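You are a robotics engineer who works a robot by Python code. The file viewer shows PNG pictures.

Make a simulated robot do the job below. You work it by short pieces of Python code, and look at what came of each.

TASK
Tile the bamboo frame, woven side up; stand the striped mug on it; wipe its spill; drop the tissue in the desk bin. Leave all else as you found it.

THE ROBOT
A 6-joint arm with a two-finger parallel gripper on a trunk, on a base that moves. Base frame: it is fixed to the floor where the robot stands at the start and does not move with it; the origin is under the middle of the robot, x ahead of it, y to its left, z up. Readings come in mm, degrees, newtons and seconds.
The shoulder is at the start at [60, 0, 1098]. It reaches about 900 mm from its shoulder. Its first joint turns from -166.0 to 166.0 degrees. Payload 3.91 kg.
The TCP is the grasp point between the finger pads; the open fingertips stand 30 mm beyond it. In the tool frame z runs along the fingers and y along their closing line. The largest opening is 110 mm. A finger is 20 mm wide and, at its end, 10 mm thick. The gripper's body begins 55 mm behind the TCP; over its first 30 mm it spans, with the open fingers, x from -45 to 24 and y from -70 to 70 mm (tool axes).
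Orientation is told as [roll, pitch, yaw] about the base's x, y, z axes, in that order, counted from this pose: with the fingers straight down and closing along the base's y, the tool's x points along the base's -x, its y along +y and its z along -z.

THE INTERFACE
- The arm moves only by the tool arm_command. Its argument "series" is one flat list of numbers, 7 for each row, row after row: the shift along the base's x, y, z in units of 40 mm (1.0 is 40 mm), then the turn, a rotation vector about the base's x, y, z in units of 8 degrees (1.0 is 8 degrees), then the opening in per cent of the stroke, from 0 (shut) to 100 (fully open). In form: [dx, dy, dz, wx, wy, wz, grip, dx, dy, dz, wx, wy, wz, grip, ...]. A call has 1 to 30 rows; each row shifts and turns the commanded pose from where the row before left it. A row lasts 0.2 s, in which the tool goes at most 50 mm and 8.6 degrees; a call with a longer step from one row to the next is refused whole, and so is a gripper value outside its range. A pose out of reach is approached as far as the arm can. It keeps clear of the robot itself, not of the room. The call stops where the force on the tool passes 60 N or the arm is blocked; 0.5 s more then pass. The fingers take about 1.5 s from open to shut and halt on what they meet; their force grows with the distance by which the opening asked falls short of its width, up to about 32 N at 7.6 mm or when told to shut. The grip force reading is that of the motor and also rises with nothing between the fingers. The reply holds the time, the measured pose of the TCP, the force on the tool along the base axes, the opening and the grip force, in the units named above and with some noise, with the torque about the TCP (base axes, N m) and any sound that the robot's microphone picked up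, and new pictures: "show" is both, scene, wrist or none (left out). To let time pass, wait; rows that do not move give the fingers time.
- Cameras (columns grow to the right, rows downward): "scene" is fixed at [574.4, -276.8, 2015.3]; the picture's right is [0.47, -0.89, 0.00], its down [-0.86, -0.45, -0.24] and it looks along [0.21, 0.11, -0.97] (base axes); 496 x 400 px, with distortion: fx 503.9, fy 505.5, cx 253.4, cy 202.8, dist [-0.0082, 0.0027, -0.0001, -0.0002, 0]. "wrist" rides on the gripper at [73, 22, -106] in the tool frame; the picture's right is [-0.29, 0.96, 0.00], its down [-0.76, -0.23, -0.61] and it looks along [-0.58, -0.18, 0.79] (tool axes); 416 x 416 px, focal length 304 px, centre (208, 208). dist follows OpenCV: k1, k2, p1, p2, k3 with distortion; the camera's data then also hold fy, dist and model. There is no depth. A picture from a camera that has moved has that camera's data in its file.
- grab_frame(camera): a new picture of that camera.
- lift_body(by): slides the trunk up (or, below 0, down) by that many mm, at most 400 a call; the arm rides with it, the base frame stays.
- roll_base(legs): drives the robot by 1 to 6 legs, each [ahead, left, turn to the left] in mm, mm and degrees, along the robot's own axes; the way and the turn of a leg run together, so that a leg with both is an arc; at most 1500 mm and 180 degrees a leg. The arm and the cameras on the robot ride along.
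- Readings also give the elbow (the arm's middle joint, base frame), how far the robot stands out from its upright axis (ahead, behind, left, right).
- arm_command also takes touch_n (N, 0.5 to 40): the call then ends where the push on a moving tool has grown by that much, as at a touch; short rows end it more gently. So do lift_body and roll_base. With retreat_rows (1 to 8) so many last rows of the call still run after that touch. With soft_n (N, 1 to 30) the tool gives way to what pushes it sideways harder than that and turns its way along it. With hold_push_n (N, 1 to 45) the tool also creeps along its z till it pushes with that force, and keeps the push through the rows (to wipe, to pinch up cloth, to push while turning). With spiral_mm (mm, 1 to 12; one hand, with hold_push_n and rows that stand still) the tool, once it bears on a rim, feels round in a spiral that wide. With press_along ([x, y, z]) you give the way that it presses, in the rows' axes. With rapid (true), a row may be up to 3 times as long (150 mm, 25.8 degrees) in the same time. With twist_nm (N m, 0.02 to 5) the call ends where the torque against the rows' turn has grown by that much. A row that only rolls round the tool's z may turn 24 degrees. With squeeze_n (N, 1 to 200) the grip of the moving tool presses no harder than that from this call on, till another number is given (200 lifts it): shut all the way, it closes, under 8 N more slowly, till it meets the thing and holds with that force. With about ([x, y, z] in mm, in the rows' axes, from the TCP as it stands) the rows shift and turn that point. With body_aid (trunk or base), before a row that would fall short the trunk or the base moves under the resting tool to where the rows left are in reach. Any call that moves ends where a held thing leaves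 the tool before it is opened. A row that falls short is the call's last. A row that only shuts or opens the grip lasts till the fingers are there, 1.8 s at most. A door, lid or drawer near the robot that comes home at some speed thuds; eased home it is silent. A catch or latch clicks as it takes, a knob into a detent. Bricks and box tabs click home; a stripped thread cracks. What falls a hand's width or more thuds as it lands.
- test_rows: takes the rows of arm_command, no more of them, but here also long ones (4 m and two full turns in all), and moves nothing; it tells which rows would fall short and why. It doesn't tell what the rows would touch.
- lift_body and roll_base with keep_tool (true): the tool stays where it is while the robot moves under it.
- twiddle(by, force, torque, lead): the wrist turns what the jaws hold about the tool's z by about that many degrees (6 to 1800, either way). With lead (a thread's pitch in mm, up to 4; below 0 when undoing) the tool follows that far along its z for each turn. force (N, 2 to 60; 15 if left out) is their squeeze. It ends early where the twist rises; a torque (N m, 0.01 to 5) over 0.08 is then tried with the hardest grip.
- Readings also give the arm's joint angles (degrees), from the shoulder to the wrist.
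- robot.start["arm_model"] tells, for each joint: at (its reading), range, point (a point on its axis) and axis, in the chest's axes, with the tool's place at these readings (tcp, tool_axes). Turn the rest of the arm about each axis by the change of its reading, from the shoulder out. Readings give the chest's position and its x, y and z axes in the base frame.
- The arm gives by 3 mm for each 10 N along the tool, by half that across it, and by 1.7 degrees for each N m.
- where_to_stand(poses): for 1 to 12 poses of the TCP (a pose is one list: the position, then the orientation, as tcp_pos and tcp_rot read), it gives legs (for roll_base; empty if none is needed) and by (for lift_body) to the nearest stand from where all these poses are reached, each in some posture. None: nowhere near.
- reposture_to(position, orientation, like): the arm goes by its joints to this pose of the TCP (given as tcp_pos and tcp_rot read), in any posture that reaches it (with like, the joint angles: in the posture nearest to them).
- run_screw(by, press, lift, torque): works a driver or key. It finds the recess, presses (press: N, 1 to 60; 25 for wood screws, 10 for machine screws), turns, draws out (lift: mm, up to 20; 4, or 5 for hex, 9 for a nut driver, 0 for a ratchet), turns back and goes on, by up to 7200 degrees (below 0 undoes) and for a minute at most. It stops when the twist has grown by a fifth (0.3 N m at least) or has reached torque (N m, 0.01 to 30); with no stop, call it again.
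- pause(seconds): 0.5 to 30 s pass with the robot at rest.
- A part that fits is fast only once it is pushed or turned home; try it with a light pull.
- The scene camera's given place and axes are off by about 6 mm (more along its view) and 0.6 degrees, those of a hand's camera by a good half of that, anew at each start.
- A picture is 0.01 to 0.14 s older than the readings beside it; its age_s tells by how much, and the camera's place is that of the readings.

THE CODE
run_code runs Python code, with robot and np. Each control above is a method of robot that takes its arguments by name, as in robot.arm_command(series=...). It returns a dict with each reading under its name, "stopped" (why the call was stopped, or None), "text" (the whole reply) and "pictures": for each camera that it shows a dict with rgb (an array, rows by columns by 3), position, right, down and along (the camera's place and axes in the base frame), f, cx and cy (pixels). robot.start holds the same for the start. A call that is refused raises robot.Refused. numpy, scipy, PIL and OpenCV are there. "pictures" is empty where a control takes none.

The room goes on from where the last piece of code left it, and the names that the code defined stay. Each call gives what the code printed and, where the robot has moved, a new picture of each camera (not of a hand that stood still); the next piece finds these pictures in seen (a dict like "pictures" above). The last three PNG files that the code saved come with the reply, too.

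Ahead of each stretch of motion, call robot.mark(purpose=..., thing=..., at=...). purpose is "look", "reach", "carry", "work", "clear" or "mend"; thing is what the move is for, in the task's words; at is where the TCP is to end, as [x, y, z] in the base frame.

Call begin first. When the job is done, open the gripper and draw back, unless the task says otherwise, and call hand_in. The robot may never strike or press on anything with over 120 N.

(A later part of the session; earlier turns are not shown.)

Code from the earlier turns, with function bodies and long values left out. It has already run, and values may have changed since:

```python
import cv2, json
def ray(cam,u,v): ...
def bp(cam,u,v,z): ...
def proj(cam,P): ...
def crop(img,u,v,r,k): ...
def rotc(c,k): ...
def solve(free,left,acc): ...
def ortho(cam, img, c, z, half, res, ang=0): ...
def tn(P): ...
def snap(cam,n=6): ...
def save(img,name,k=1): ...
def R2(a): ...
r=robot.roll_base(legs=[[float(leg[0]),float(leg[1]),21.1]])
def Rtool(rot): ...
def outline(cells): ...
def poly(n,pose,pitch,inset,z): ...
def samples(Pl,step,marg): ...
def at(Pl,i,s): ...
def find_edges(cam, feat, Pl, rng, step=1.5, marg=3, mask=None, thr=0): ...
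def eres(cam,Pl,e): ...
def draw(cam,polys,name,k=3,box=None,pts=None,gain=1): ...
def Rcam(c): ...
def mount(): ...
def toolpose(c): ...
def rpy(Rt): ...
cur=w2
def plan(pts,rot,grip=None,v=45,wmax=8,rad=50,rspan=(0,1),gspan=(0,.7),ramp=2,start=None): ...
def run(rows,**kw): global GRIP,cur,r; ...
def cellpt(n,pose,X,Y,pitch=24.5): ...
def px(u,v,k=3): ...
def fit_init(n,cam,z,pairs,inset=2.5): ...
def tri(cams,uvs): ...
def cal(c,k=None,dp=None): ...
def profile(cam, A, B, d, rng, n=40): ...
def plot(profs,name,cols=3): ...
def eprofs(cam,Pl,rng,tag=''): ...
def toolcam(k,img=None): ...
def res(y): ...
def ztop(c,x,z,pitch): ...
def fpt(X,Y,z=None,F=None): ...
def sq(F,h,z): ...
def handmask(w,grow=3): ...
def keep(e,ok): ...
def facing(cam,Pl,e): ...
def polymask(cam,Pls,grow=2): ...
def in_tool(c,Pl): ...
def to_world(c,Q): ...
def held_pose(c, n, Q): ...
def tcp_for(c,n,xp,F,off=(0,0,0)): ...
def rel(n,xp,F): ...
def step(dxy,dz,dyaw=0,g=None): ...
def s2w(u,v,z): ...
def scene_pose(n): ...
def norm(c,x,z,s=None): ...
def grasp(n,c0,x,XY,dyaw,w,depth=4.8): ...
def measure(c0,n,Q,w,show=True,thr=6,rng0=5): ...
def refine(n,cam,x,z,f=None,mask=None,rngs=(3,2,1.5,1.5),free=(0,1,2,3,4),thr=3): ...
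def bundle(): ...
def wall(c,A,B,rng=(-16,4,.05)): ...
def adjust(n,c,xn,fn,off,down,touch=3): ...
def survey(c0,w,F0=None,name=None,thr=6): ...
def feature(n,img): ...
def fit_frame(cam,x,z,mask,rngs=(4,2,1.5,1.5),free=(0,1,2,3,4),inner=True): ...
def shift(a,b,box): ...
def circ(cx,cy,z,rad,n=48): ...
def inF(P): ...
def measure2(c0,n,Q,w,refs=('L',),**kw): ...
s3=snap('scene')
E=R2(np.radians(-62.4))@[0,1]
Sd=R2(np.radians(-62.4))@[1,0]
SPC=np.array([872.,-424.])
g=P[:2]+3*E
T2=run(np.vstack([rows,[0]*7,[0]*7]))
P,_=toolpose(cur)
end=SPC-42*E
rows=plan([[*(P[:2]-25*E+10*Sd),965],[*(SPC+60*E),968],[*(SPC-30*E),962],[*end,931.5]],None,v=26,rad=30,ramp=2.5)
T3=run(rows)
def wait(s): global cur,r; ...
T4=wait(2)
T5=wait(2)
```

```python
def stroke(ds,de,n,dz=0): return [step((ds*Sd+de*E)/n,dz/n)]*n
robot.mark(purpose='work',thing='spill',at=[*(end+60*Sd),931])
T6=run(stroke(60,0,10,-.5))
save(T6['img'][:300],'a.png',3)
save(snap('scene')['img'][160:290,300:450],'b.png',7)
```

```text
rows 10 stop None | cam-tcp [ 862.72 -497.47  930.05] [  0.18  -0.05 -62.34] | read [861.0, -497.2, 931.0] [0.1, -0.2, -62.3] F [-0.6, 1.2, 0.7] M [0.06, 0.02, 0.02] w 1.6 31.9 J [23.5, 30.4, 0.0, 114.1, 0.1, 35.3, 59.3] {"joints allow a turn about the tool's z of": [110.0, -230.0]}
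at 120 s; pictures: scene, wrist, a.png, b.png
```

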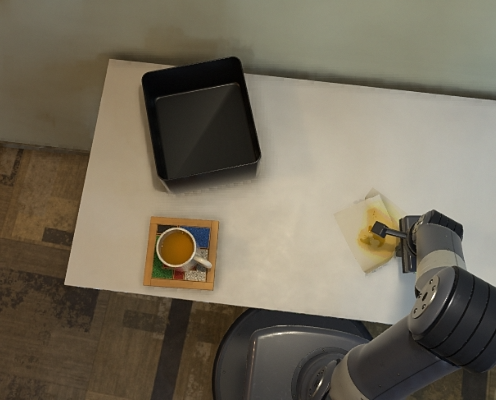

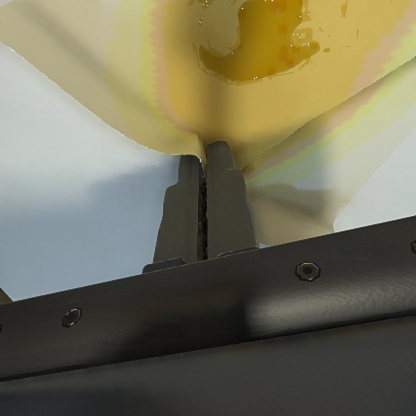

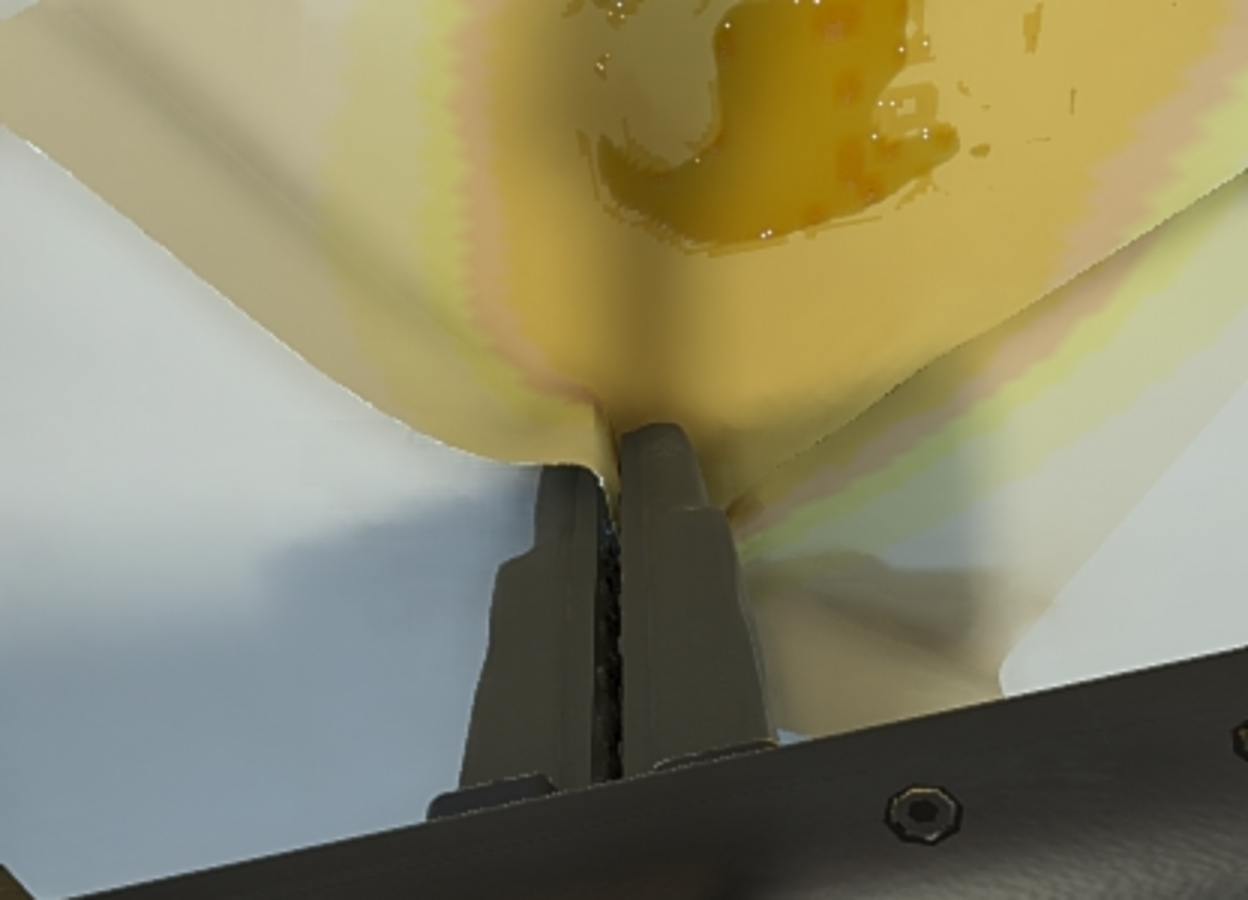

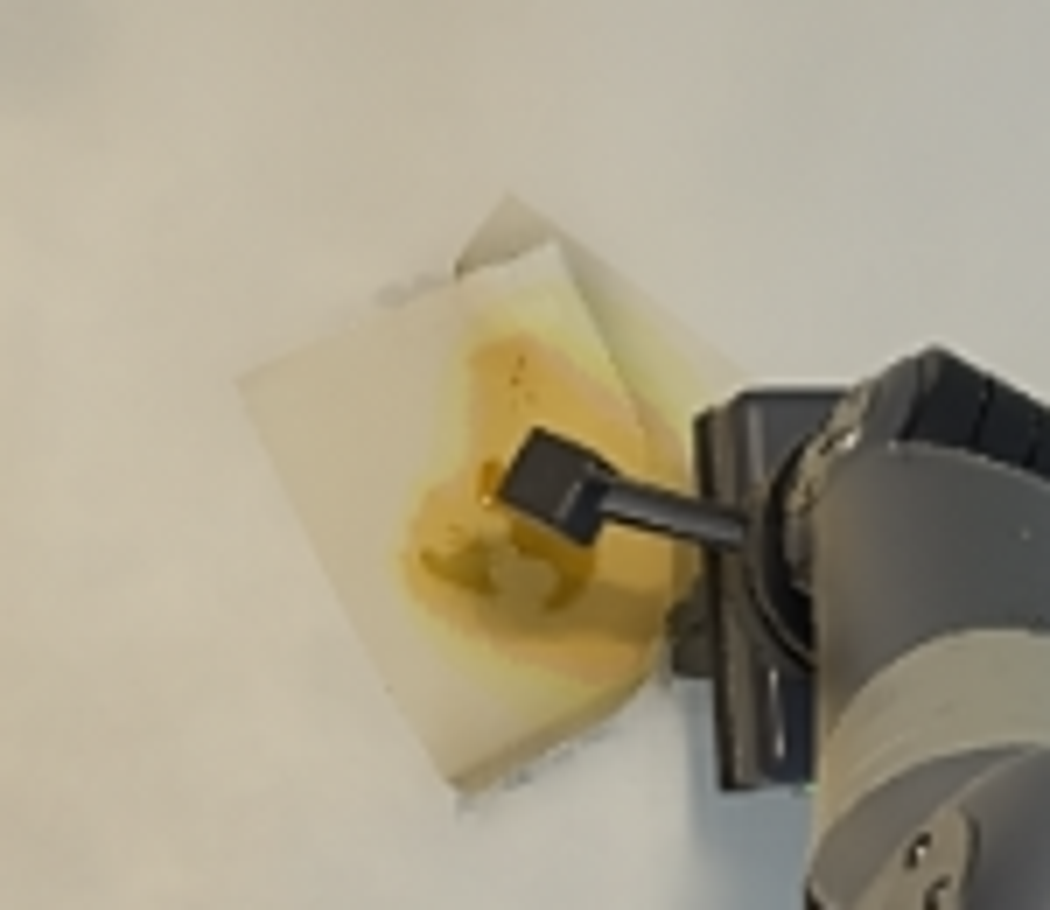

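```python
ims=[]
for i in range(2):
    T7=wait(4);ims.append(snap('scene')['img'][175:285,325:425])
save(np.hstack(ims),'b.png',7)
```

```text
[1.1, -0.2, 1.8]
[0.1, 0.7, 1.5]
at 128 s; pictures: scene, wrist, b.png
```

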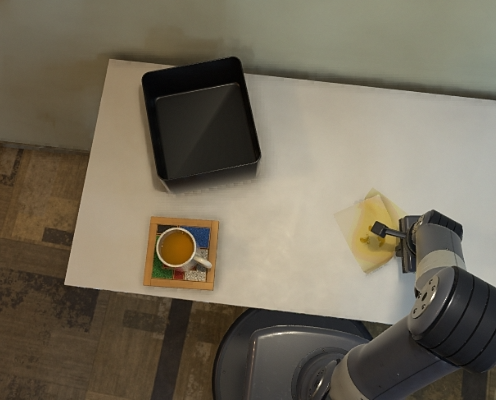

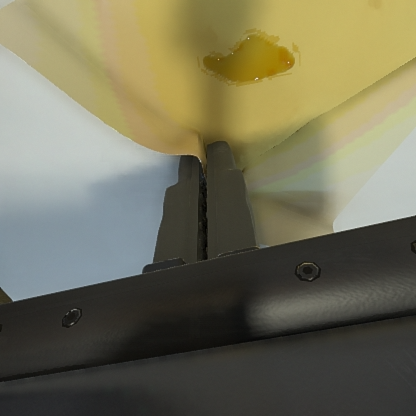

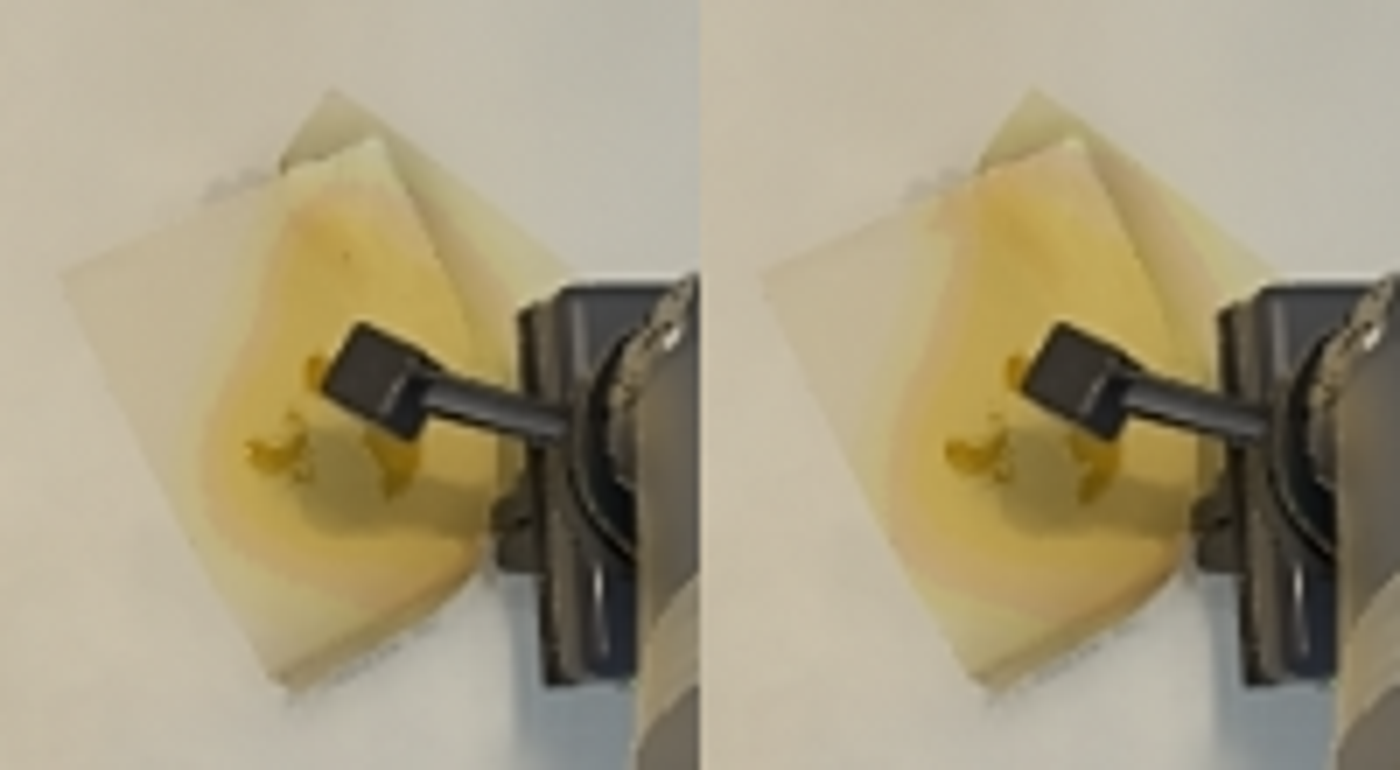

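```python
def loops(ds,de,rad,turns,n,ph=0,sg=1):
    t=np.linspace(0,1,n+1);a=ph+sg*2*np.pi*turns*t
    Q=np.outer(ds*t+rad*np.cos(a),Sd)+np.outer(de*t+rad*np.sin(a),E)
    return [step(d,0) for d in np.diff(Q,axis=0)]
P,_=toolpose(cur)
robot.mark(purpose='work',thing='spill',at=[*(P[:2]+10*Sd-22*E),931])
T8=run(loops(10,-22,16,2,24,ph=np.radians(-100)))
save(snap('scene')['img'][170:300,315:445],'b.png',7)
```

```text
rows 24 stop None | cam-tcp [ 846.48 -516.54  931.44] [  0.31  -0.16 -62.38] | read [845.4, -515.1, 930.6] [0.1, -0.3, -62.3] F [-0.2, 0.1, 0.8] M [-0.01, -0.01, 0.02] w 1.6 32.1 J [27.0, 29.0, 0.0, 116.8, 0.0, 33.9, 55.9] {"joints allow a turn about the tool's z of": [110.0, -230.0]}
at 134 s; pictures: scene, wrist, b.png
```

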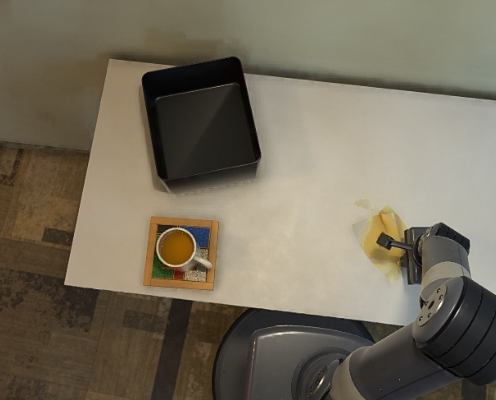

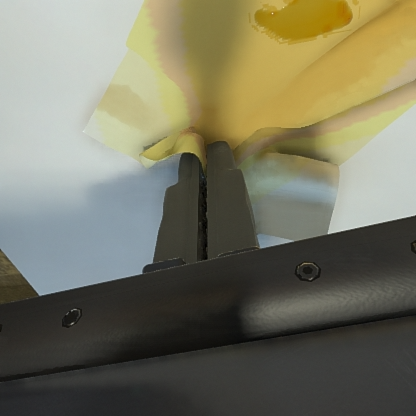

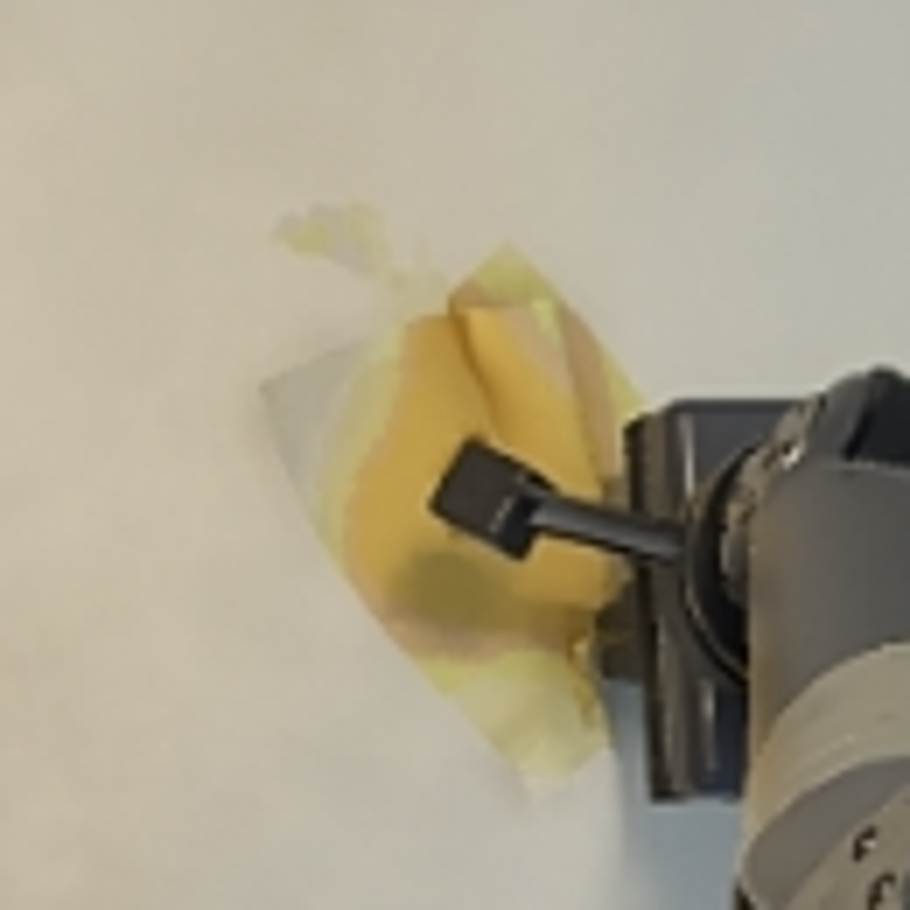

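```python
T9=wait(4)
def residue(name='b.png',box=(300,150,460,310),k=6,n=12):
    s=snap('scene',n);x0,y0,x1,y1=box
    a=s['img'];b=s3['img']
    ratio=(a[...,2]/(a[...,0]+a[...,1]+1))/(b[...,2]/(b[...,0]+b[...,1]+1)+1e-6)
    ratio/=np.median(ratio[200:290,250:320])
    d=np.clip(255-(1-ratio)*1500-25,0,255)
    save(np.hstack([a[y0:y1,x0:x1],np.dstack([d]*3)[y0:y1,x0:x1]]),name,k*.8);return s
residue()
cc=cal(T9);print('patch',[bp(cc,u,v,899)[:2] for u,v in[(255,20),(300,38),(350,15),(310,0)]],'smear',[s2w(u,v,898.6)[:2]+[3,0] for u,v in[(355,203),(368,200),(377,211)]])
```

```text
[0.3, 0.3, 1.0]
patch [array([ 852.64 , -453.851]), array([ 871.774, -456.377]), array([ 887.549, -445.558]), array([ 870.796, -443.977])] smear [array([ 918.258, -362.014]), array([ 938.467, -385.352]), array([ 924.622, -414.209])]
at 138 s; pictures: scene, wrist, b.png
```

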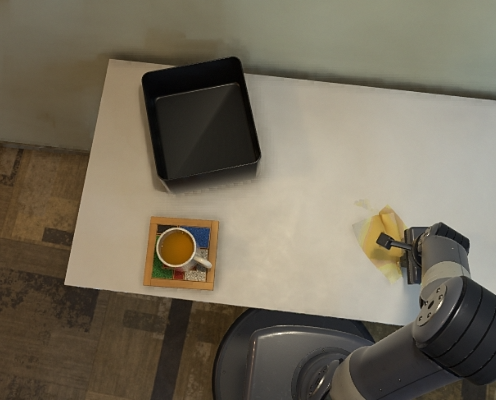

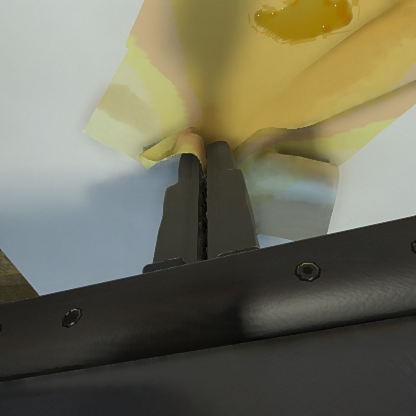

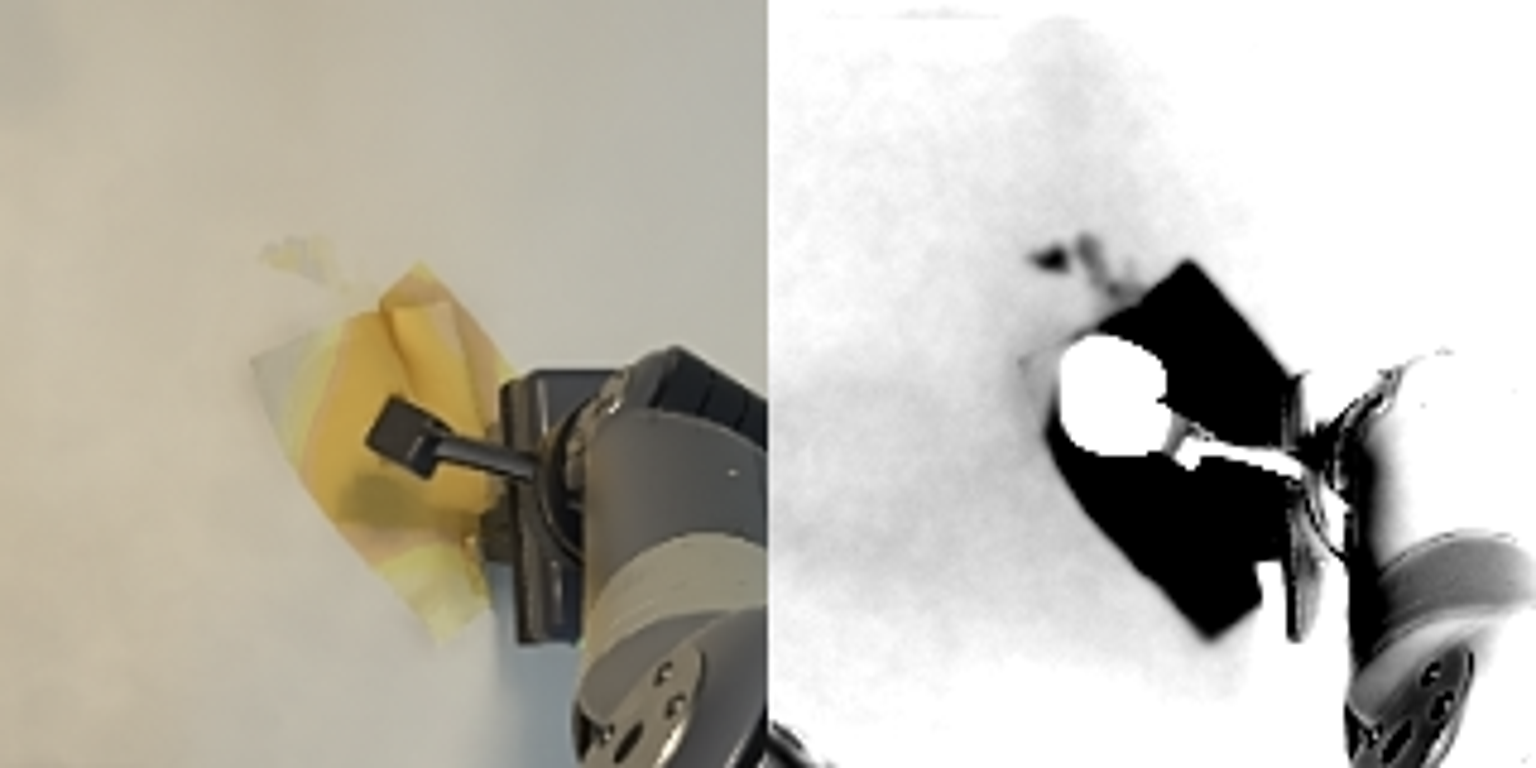

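```python
P,_=toolpose(cur)
robot.mark(purpose='work',thing='spill',at=[925,-375,1112])
rows=plan([[P[0]+4,P[1]+10,985],[880,-450,1070],[925,-375,1112]],-105,v=26,rad=50,rspan=(.35,1),ramp=2.5)
print(robot.test_rows(series=rows.ravel().tolist())['text'])
T10=run(rows);save(T10['img'][:300],'a.png',3);s4=residue()
```

```text
every row is in reach
rows 13 stop None | cam-tcp [ 925.02 -375.38 1110.31] [   0.01    0.03 -105.3 ] | read [924.4, -374.0, 1111.9] [0.0, 0.0, -105.4] F [0.4, 1.2, 0.0] M [0.01, -0.01, 0.05] w 1.6 32.1 J [5.5, 19.9, 0.0, 88.3, 0.0, 71.8, 120.4] {"joints allow a turn about the tool's z of": [50.0, -290.0]}
at 143 s; pictures: scene, wrist, a.png, b.png
```

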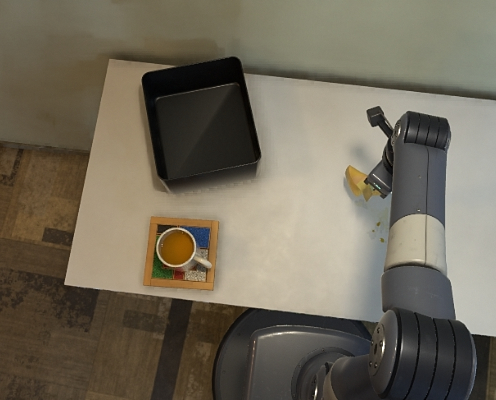

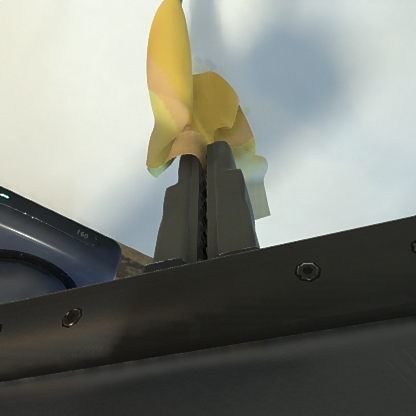

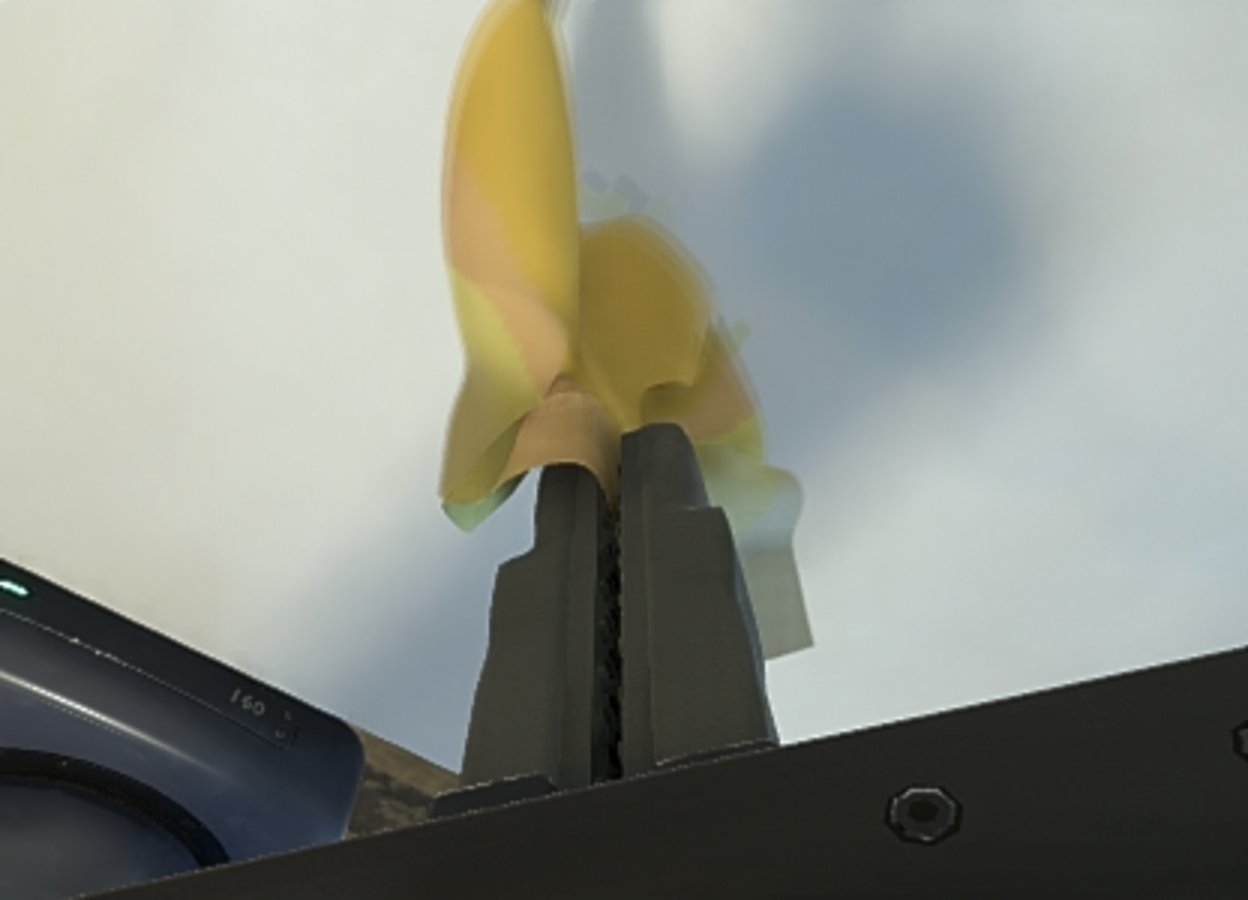

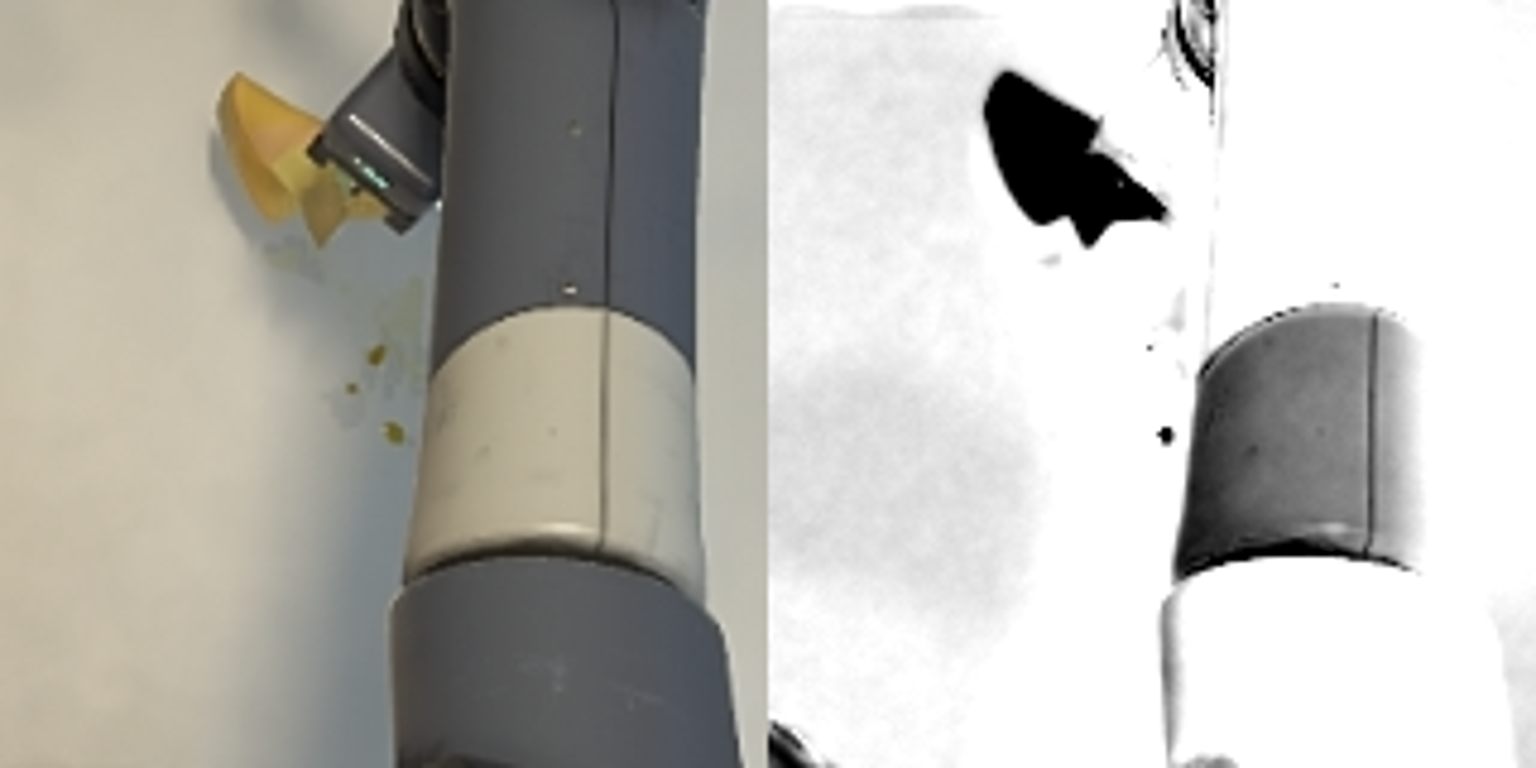

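```python
print([ (s2w(u,v,898.6)[:2]+[2,0]).round() for u,v in[(378.5,224),(373,231),(382,240),(386,212),(388,228),(371,236)]])
robot.mark(purpose='work',thing='spill',at=[855,-490,935])
rows=plan([[985,-255,1108],[962,-300,1010],[940,-348,936],[930,-370,935]],-113,v=26,rad=25,rspan=(0,.5),ramp=2.5)
print(robot.test_rows(series=rows.ravel().tolist()+step((-75,-120),0))['text'])
T11=run(rows);save(T11['img'][:300],'a.png',3);s4=residue()
```

```text
[array([ 898., -430.]), array([ 877., -425.]), array([ 868., -452.]), array([ 931., -433.]), array([ 899., -452.]), array([ 865., -426.])]
every row is in reach
rows 16 stop None | cam-tcp [ 930.8  -369.16  934.45] [  -0.18   -0.02 -112.69] | read [930.0, -369.7, 935.4] [-0.2, -0.2, -112.7] F [0.1, 0.6, -0.3] M [0.05, -0.03, 0.04] w 1.6 31.7 J [5.0, 38.3, 0.0, 97.6, 0.1, 44.4, 128.1] {"joints allow a turn about the tool's z of": [40.0, -300.0]}
at 146 s; pictures: scene, wrist, a.png, b.png
```

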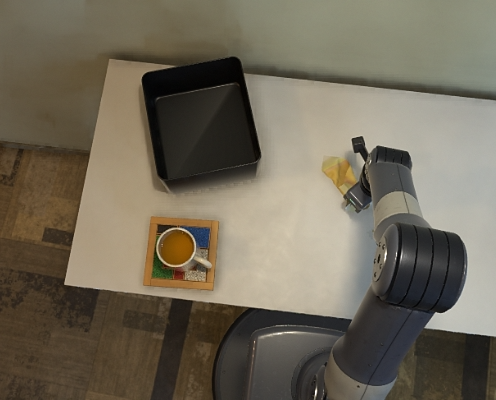

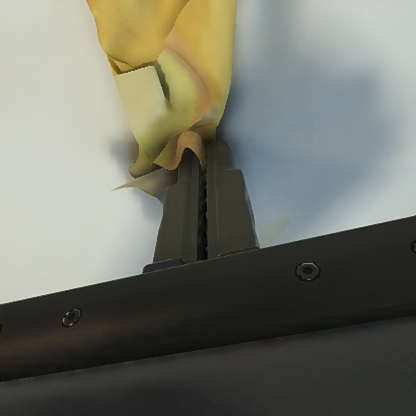

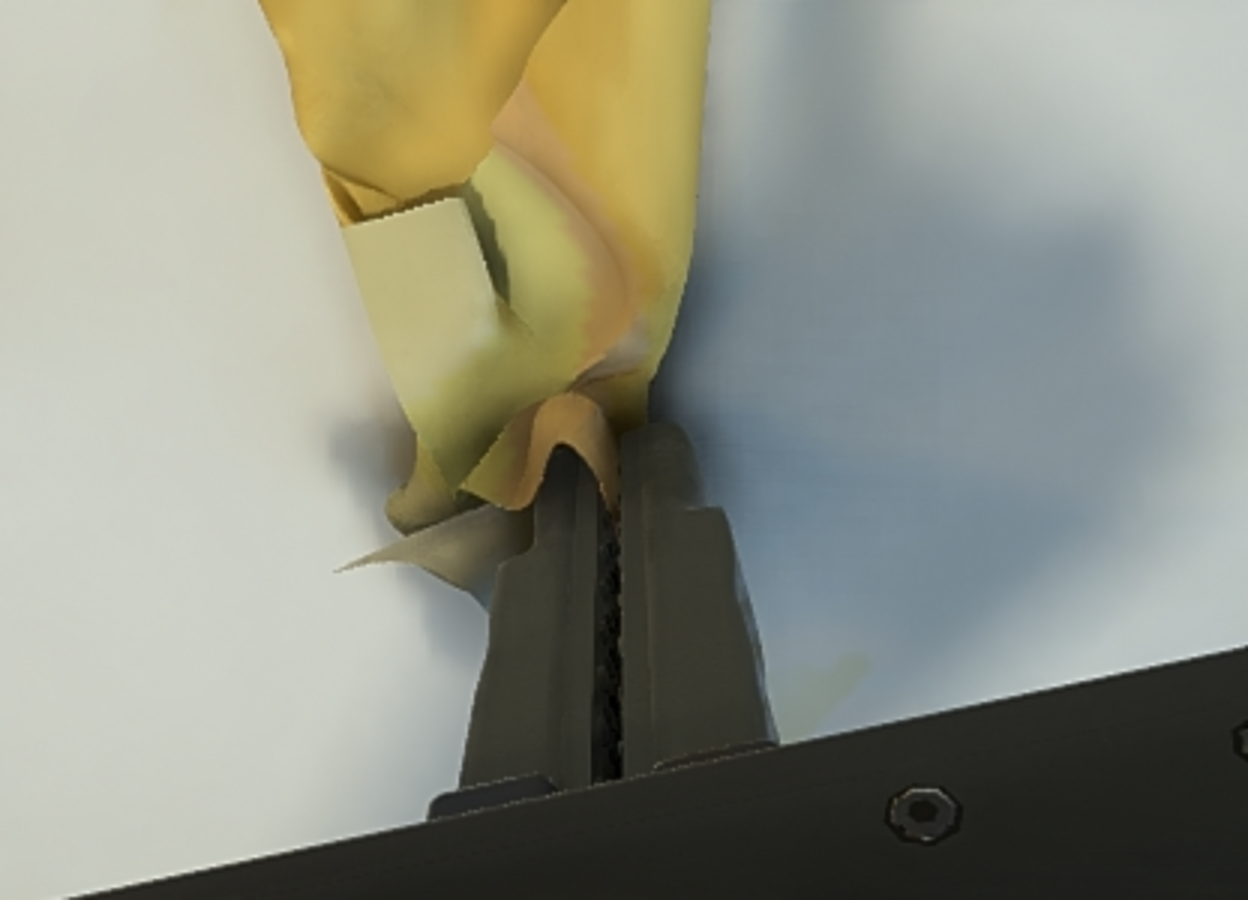

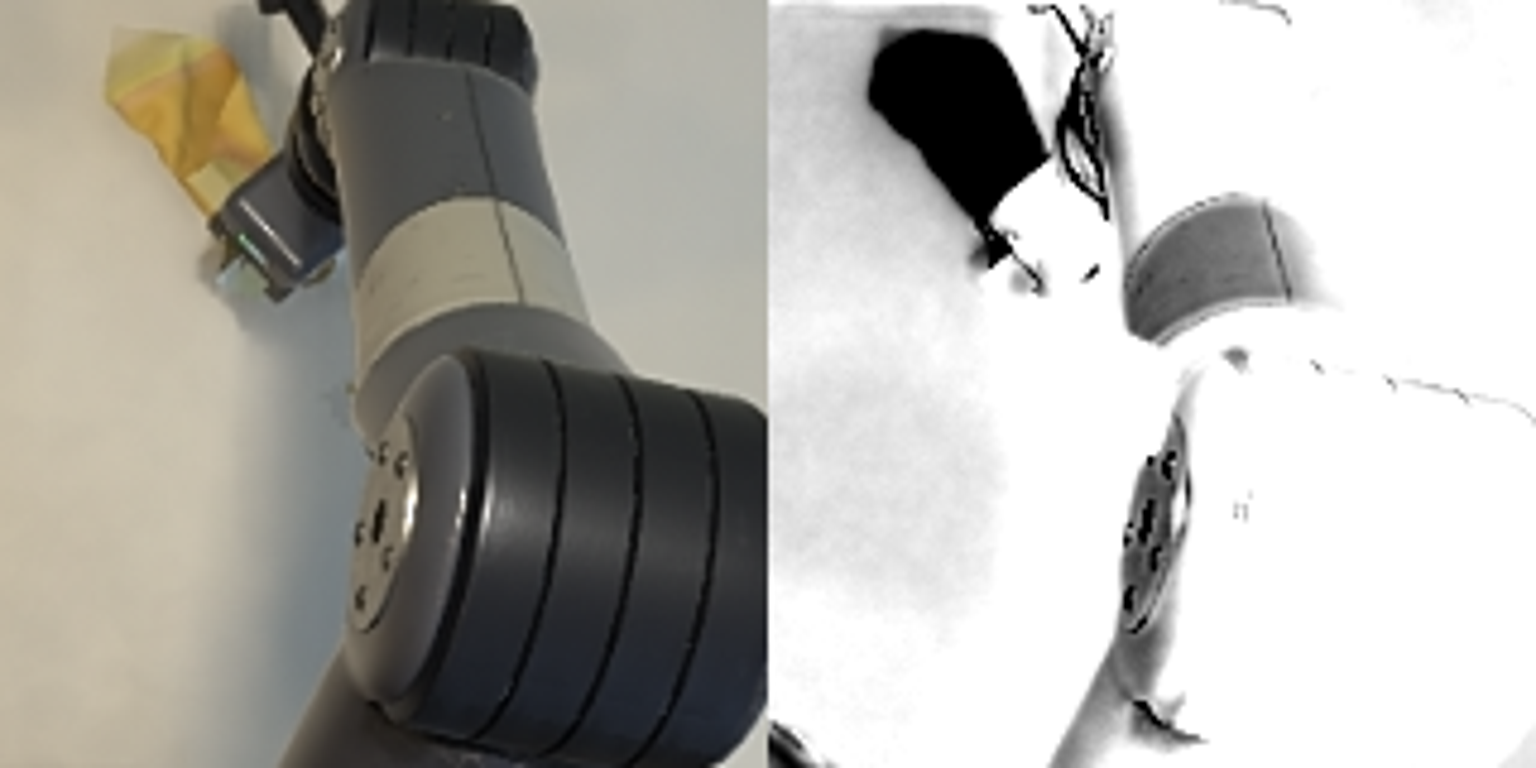

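```python
P,_=toolpose(cur);fw=R2(np.radians(-113))@[1,0];lt=R2(np.radians(-113))@[0,1]
n=28;t=np.linspace(0,1,n+1)
Q=np.outer(175*t,fw)+np.outer(6*np.minimum(1,4*t)+18*np.sin(2*np.pi*3*t),lt)
rows=[step(d,-.7 if i<3 else 0) for i,d in enumerate(np.diff(Q,axis=0))]
robot.mark(purpose='work',thing='spill',at=[*(P[:2]+Q[-1]),933])
T12=run(rows);save(T12['img'][:300],'a.png',3);s4=residue()
```

```text
rows 28 stop None | cam-tcp [ 867.12 -534.36  934.07] [  -0.12   -0.06 -113.04] | read [867.6, -534.7, 933.7] [-0.2, 0.0, -113.0] F [0.1, 1.0, -1.1] M [0.0, -0.02, 0.04] w 1.6 31.9 J [29.7, 30.9, 0.0, 112.0, -0.1, 37.3, 104.0] {"joints allow a turn about the tool's z of": [70.0, -270.0]}
at 153 s; pictures: scene, wrist, a.png, b.png
```

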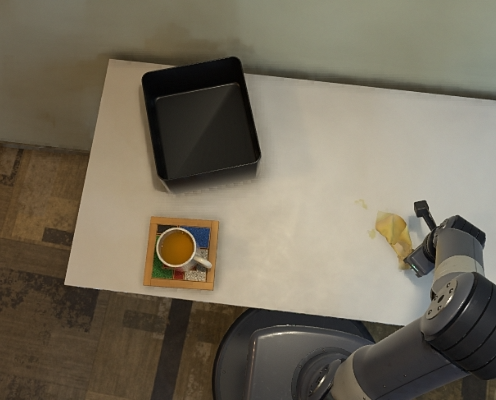

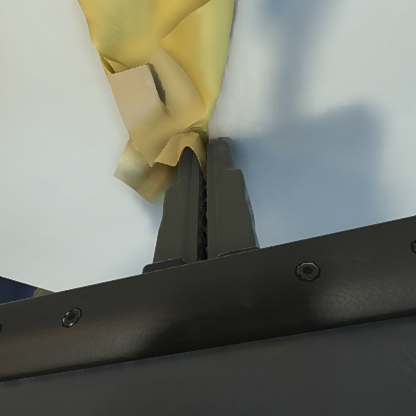

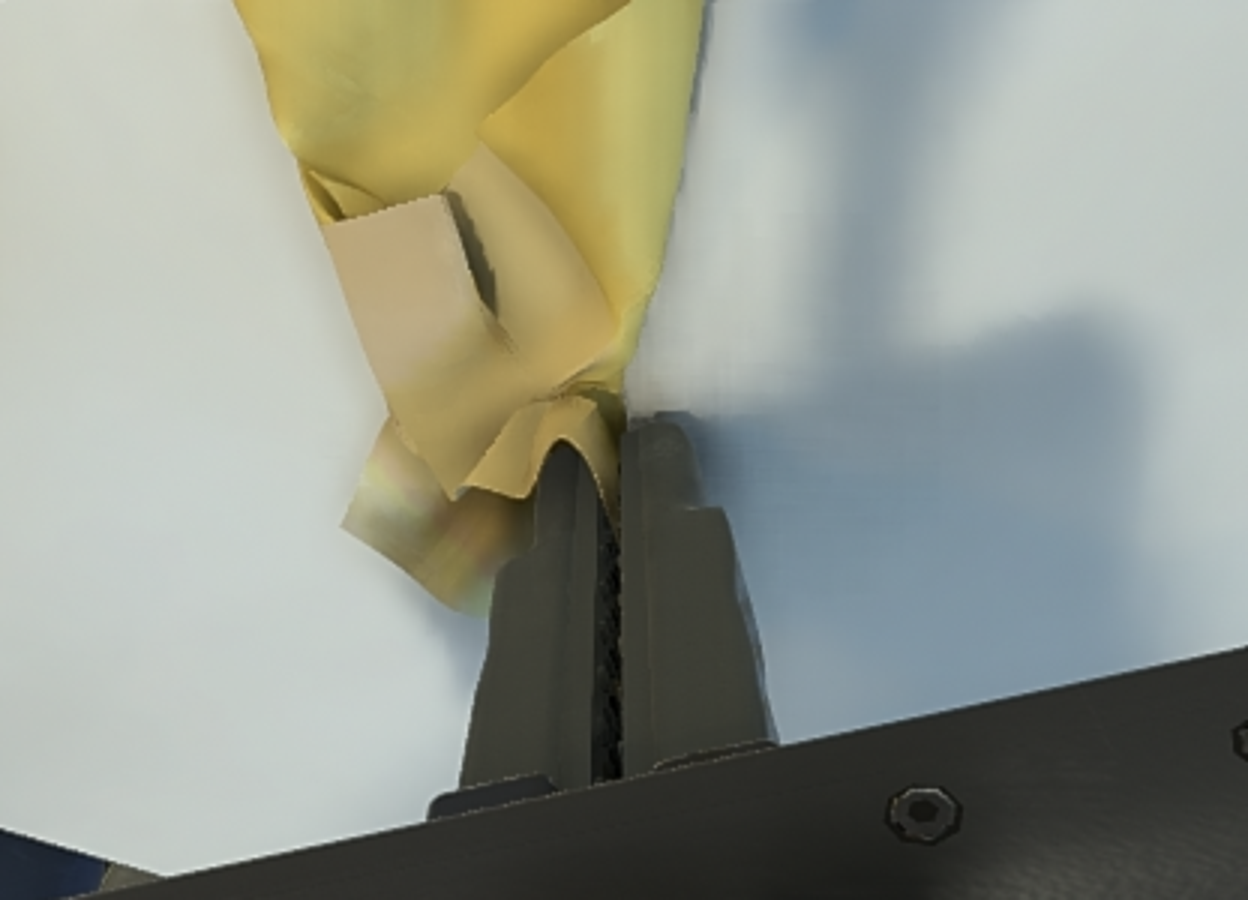

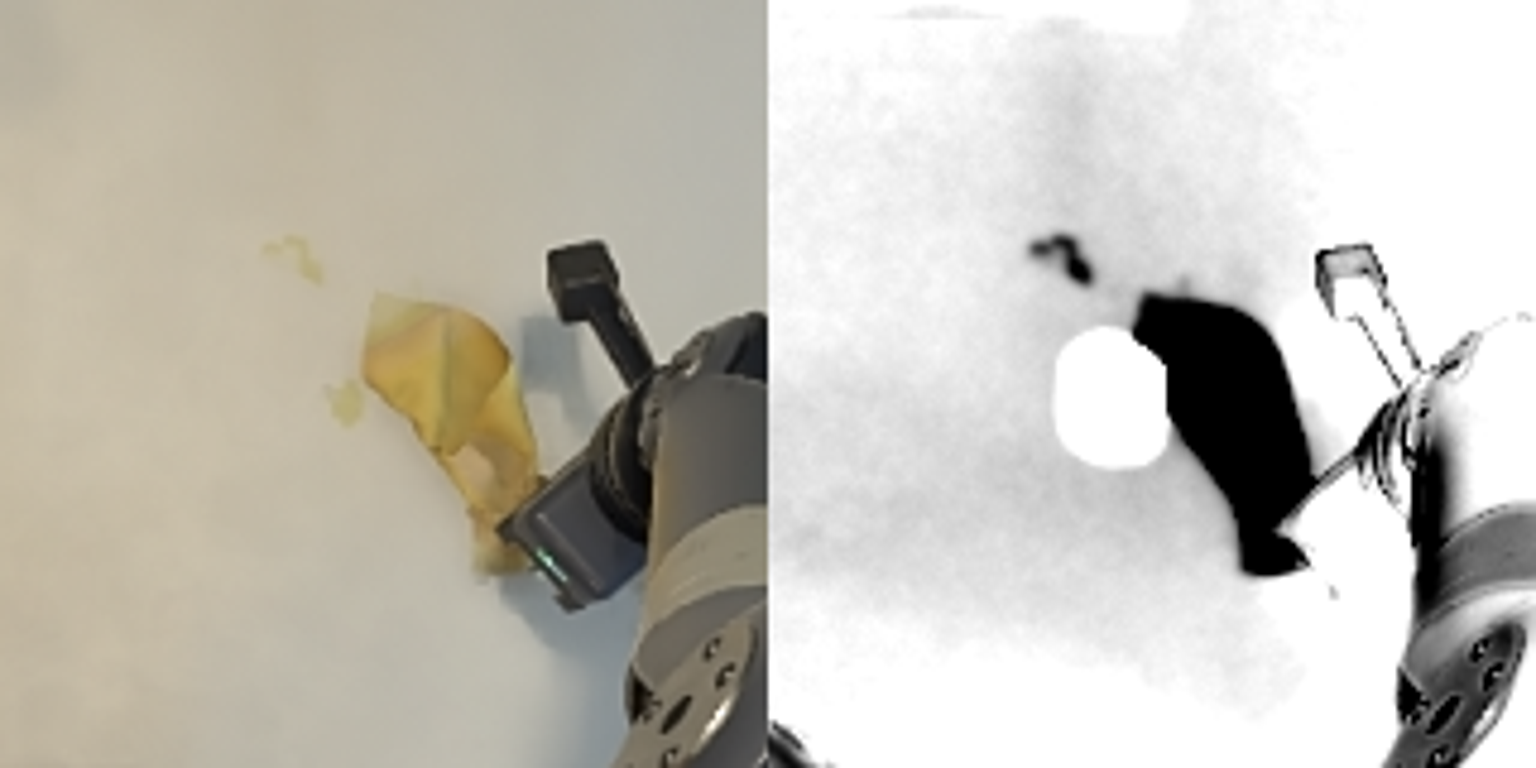

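```python
P,_=toolpose(cur)
robot.mark(purpose='work',thing='spill',at=[935,-345,932])
T13=run(plan([[880,-520,1100]],None,v=30,ramp=2.5));save(T13['img'][:300],'a.png',3)
def yellow(name='b.png',box=(310,160,450,290),k=5):
    s=snap('scene',16);x0,y0,x1,y1=box;a=s['img']
    y=(2*a[...,2]/(a[...,0]+a[...,1]+1));bg=cv2.medianBlur(np.clip(y*200,0,255).astype(np.uint8),41)/200
    d=np.clip(235-(bg-y)*1500,0,255)
    save(np.hstack([(a[y0:y1,x0:x1]-110)*2.2+30,np.dstack([d]*3)[y0:y1,x0:x1]]),name,k);return s
s4=yellow()
```

```text
rows 8 stop None | cam-tcp [ 880.03 -519.76 1101.28] [  -0.24   -0.09 -113.  ] | read [879.9, -519.7, 1100.8] [-0.2, 0.0, -113.0] F [0.4, 0.6, 0.0] M [-0.01, 0.02, 0.03] w 1.6 31.8 J [26.9, 12.6, 0.0, 99.4, 0.0, 68.3, 106.7] {"joints allow a turn about the tool's z of": [60.0, -270.0]}
at 156 s; pictures: scene, wrist, a.png, b.png
```

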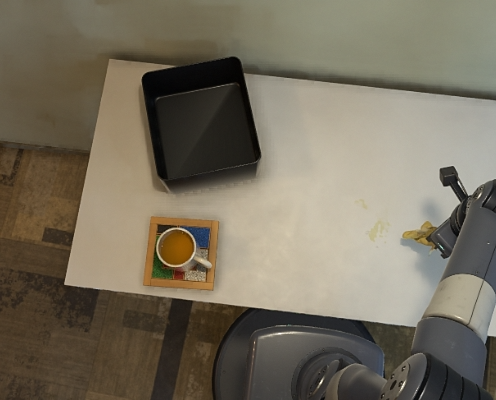

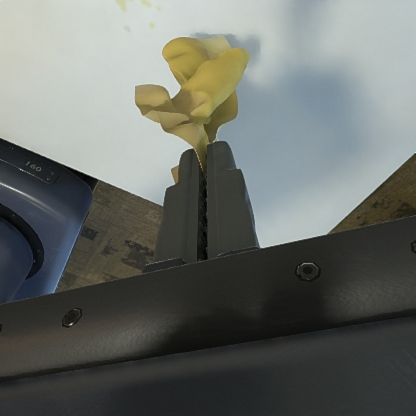

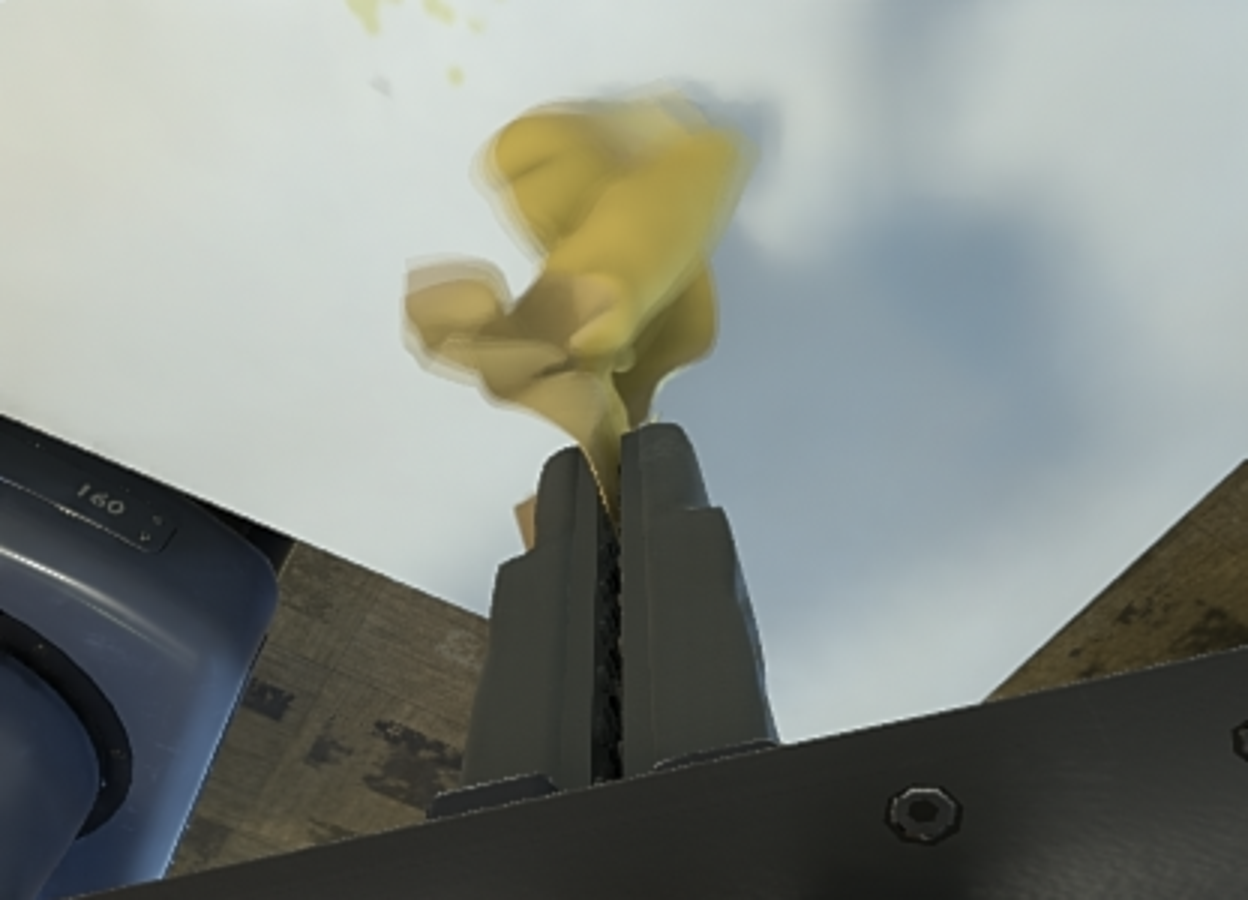

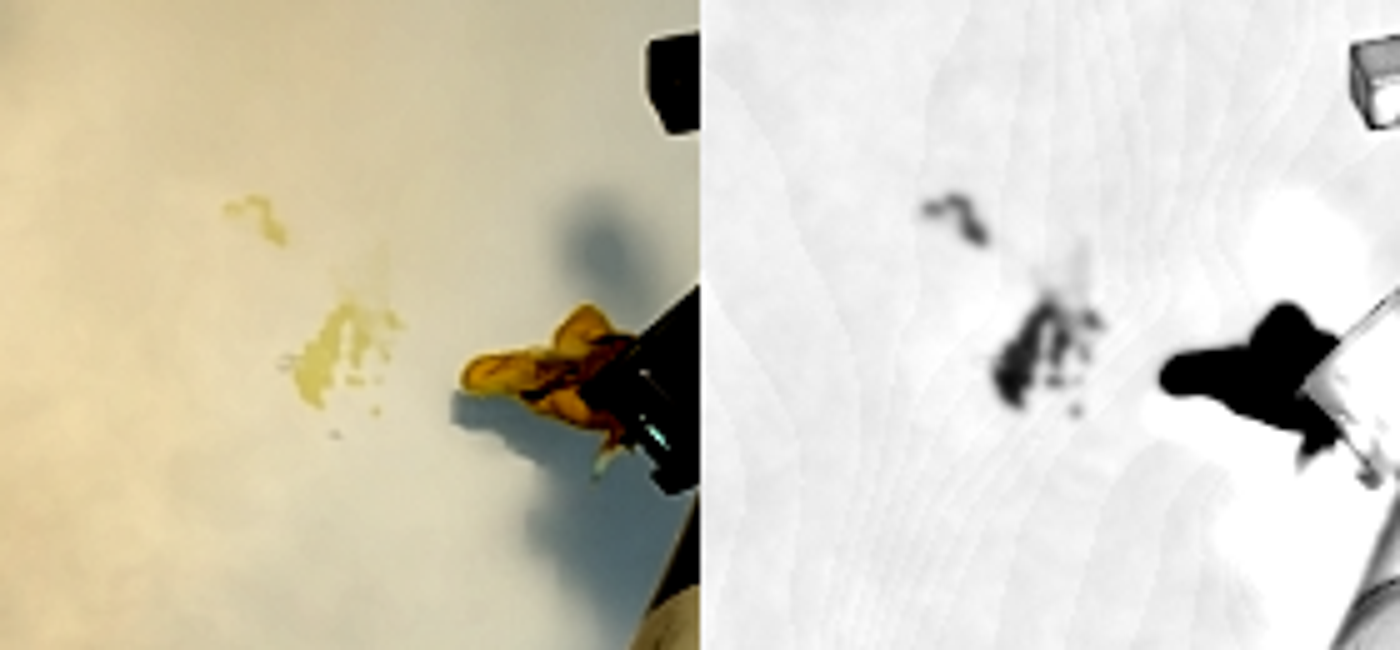

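```python
rows=plan([[898,-455,1092],[952,-325,985],[930,-362,946]],None,v=26,rad=18,ramp=2.5)
T14=run(rows);save(T14['img'][:300],'g.png',3)
T15=run([step((0,0),-2)]*9,touch_n=3);save(T15['img'][:300],'a.png',3)
```

```text
rows 14 stop None | cam-tcp [ 931.11 -361.37  944.72] [  -0.23   -0.14 -113.1 ] | read [929.3, -362.1, 943.9] [-0.2, -0.1, -113.0] F [-0.4, -0.1, -0.4] M [0.02, 0.03, 0.03] w 1.6 32.0 J [4.0, 37.2, 0.0, 97.1, 0.1, 46.0, 129.5] {"joints allow a turn about the tool's z of": [40.0, -300.0]}
rows 9 stop stopped in row 8: the force on the tool changed by as much as was asked; the commanded pose now lies on the row's line, as far along as the tool got | cam-tcp [ 929.23 -361.16  932.07] [  -0.15   -0.12 -113.04] | read [928.8, -361.4, 932.2] [-0.2, -0.1, -113.0] F [0.1, 0.4, 0.9] M [-0.01, -0.01, 0.03] w 1.6 32.3 J [3.9, 38.6, 0.0, 97.4, 0.1, 44.3, 129.6] {"joints allow a turn about the tool's z of": [40.0, -300.0], 'stopped in row 8': "the force on the tool changed by as much as was asked; the commanded pose now lies on the row's line, as far along as the tool got"}
at 162 s; pictures: scene, wrist, g.png, a.png
```

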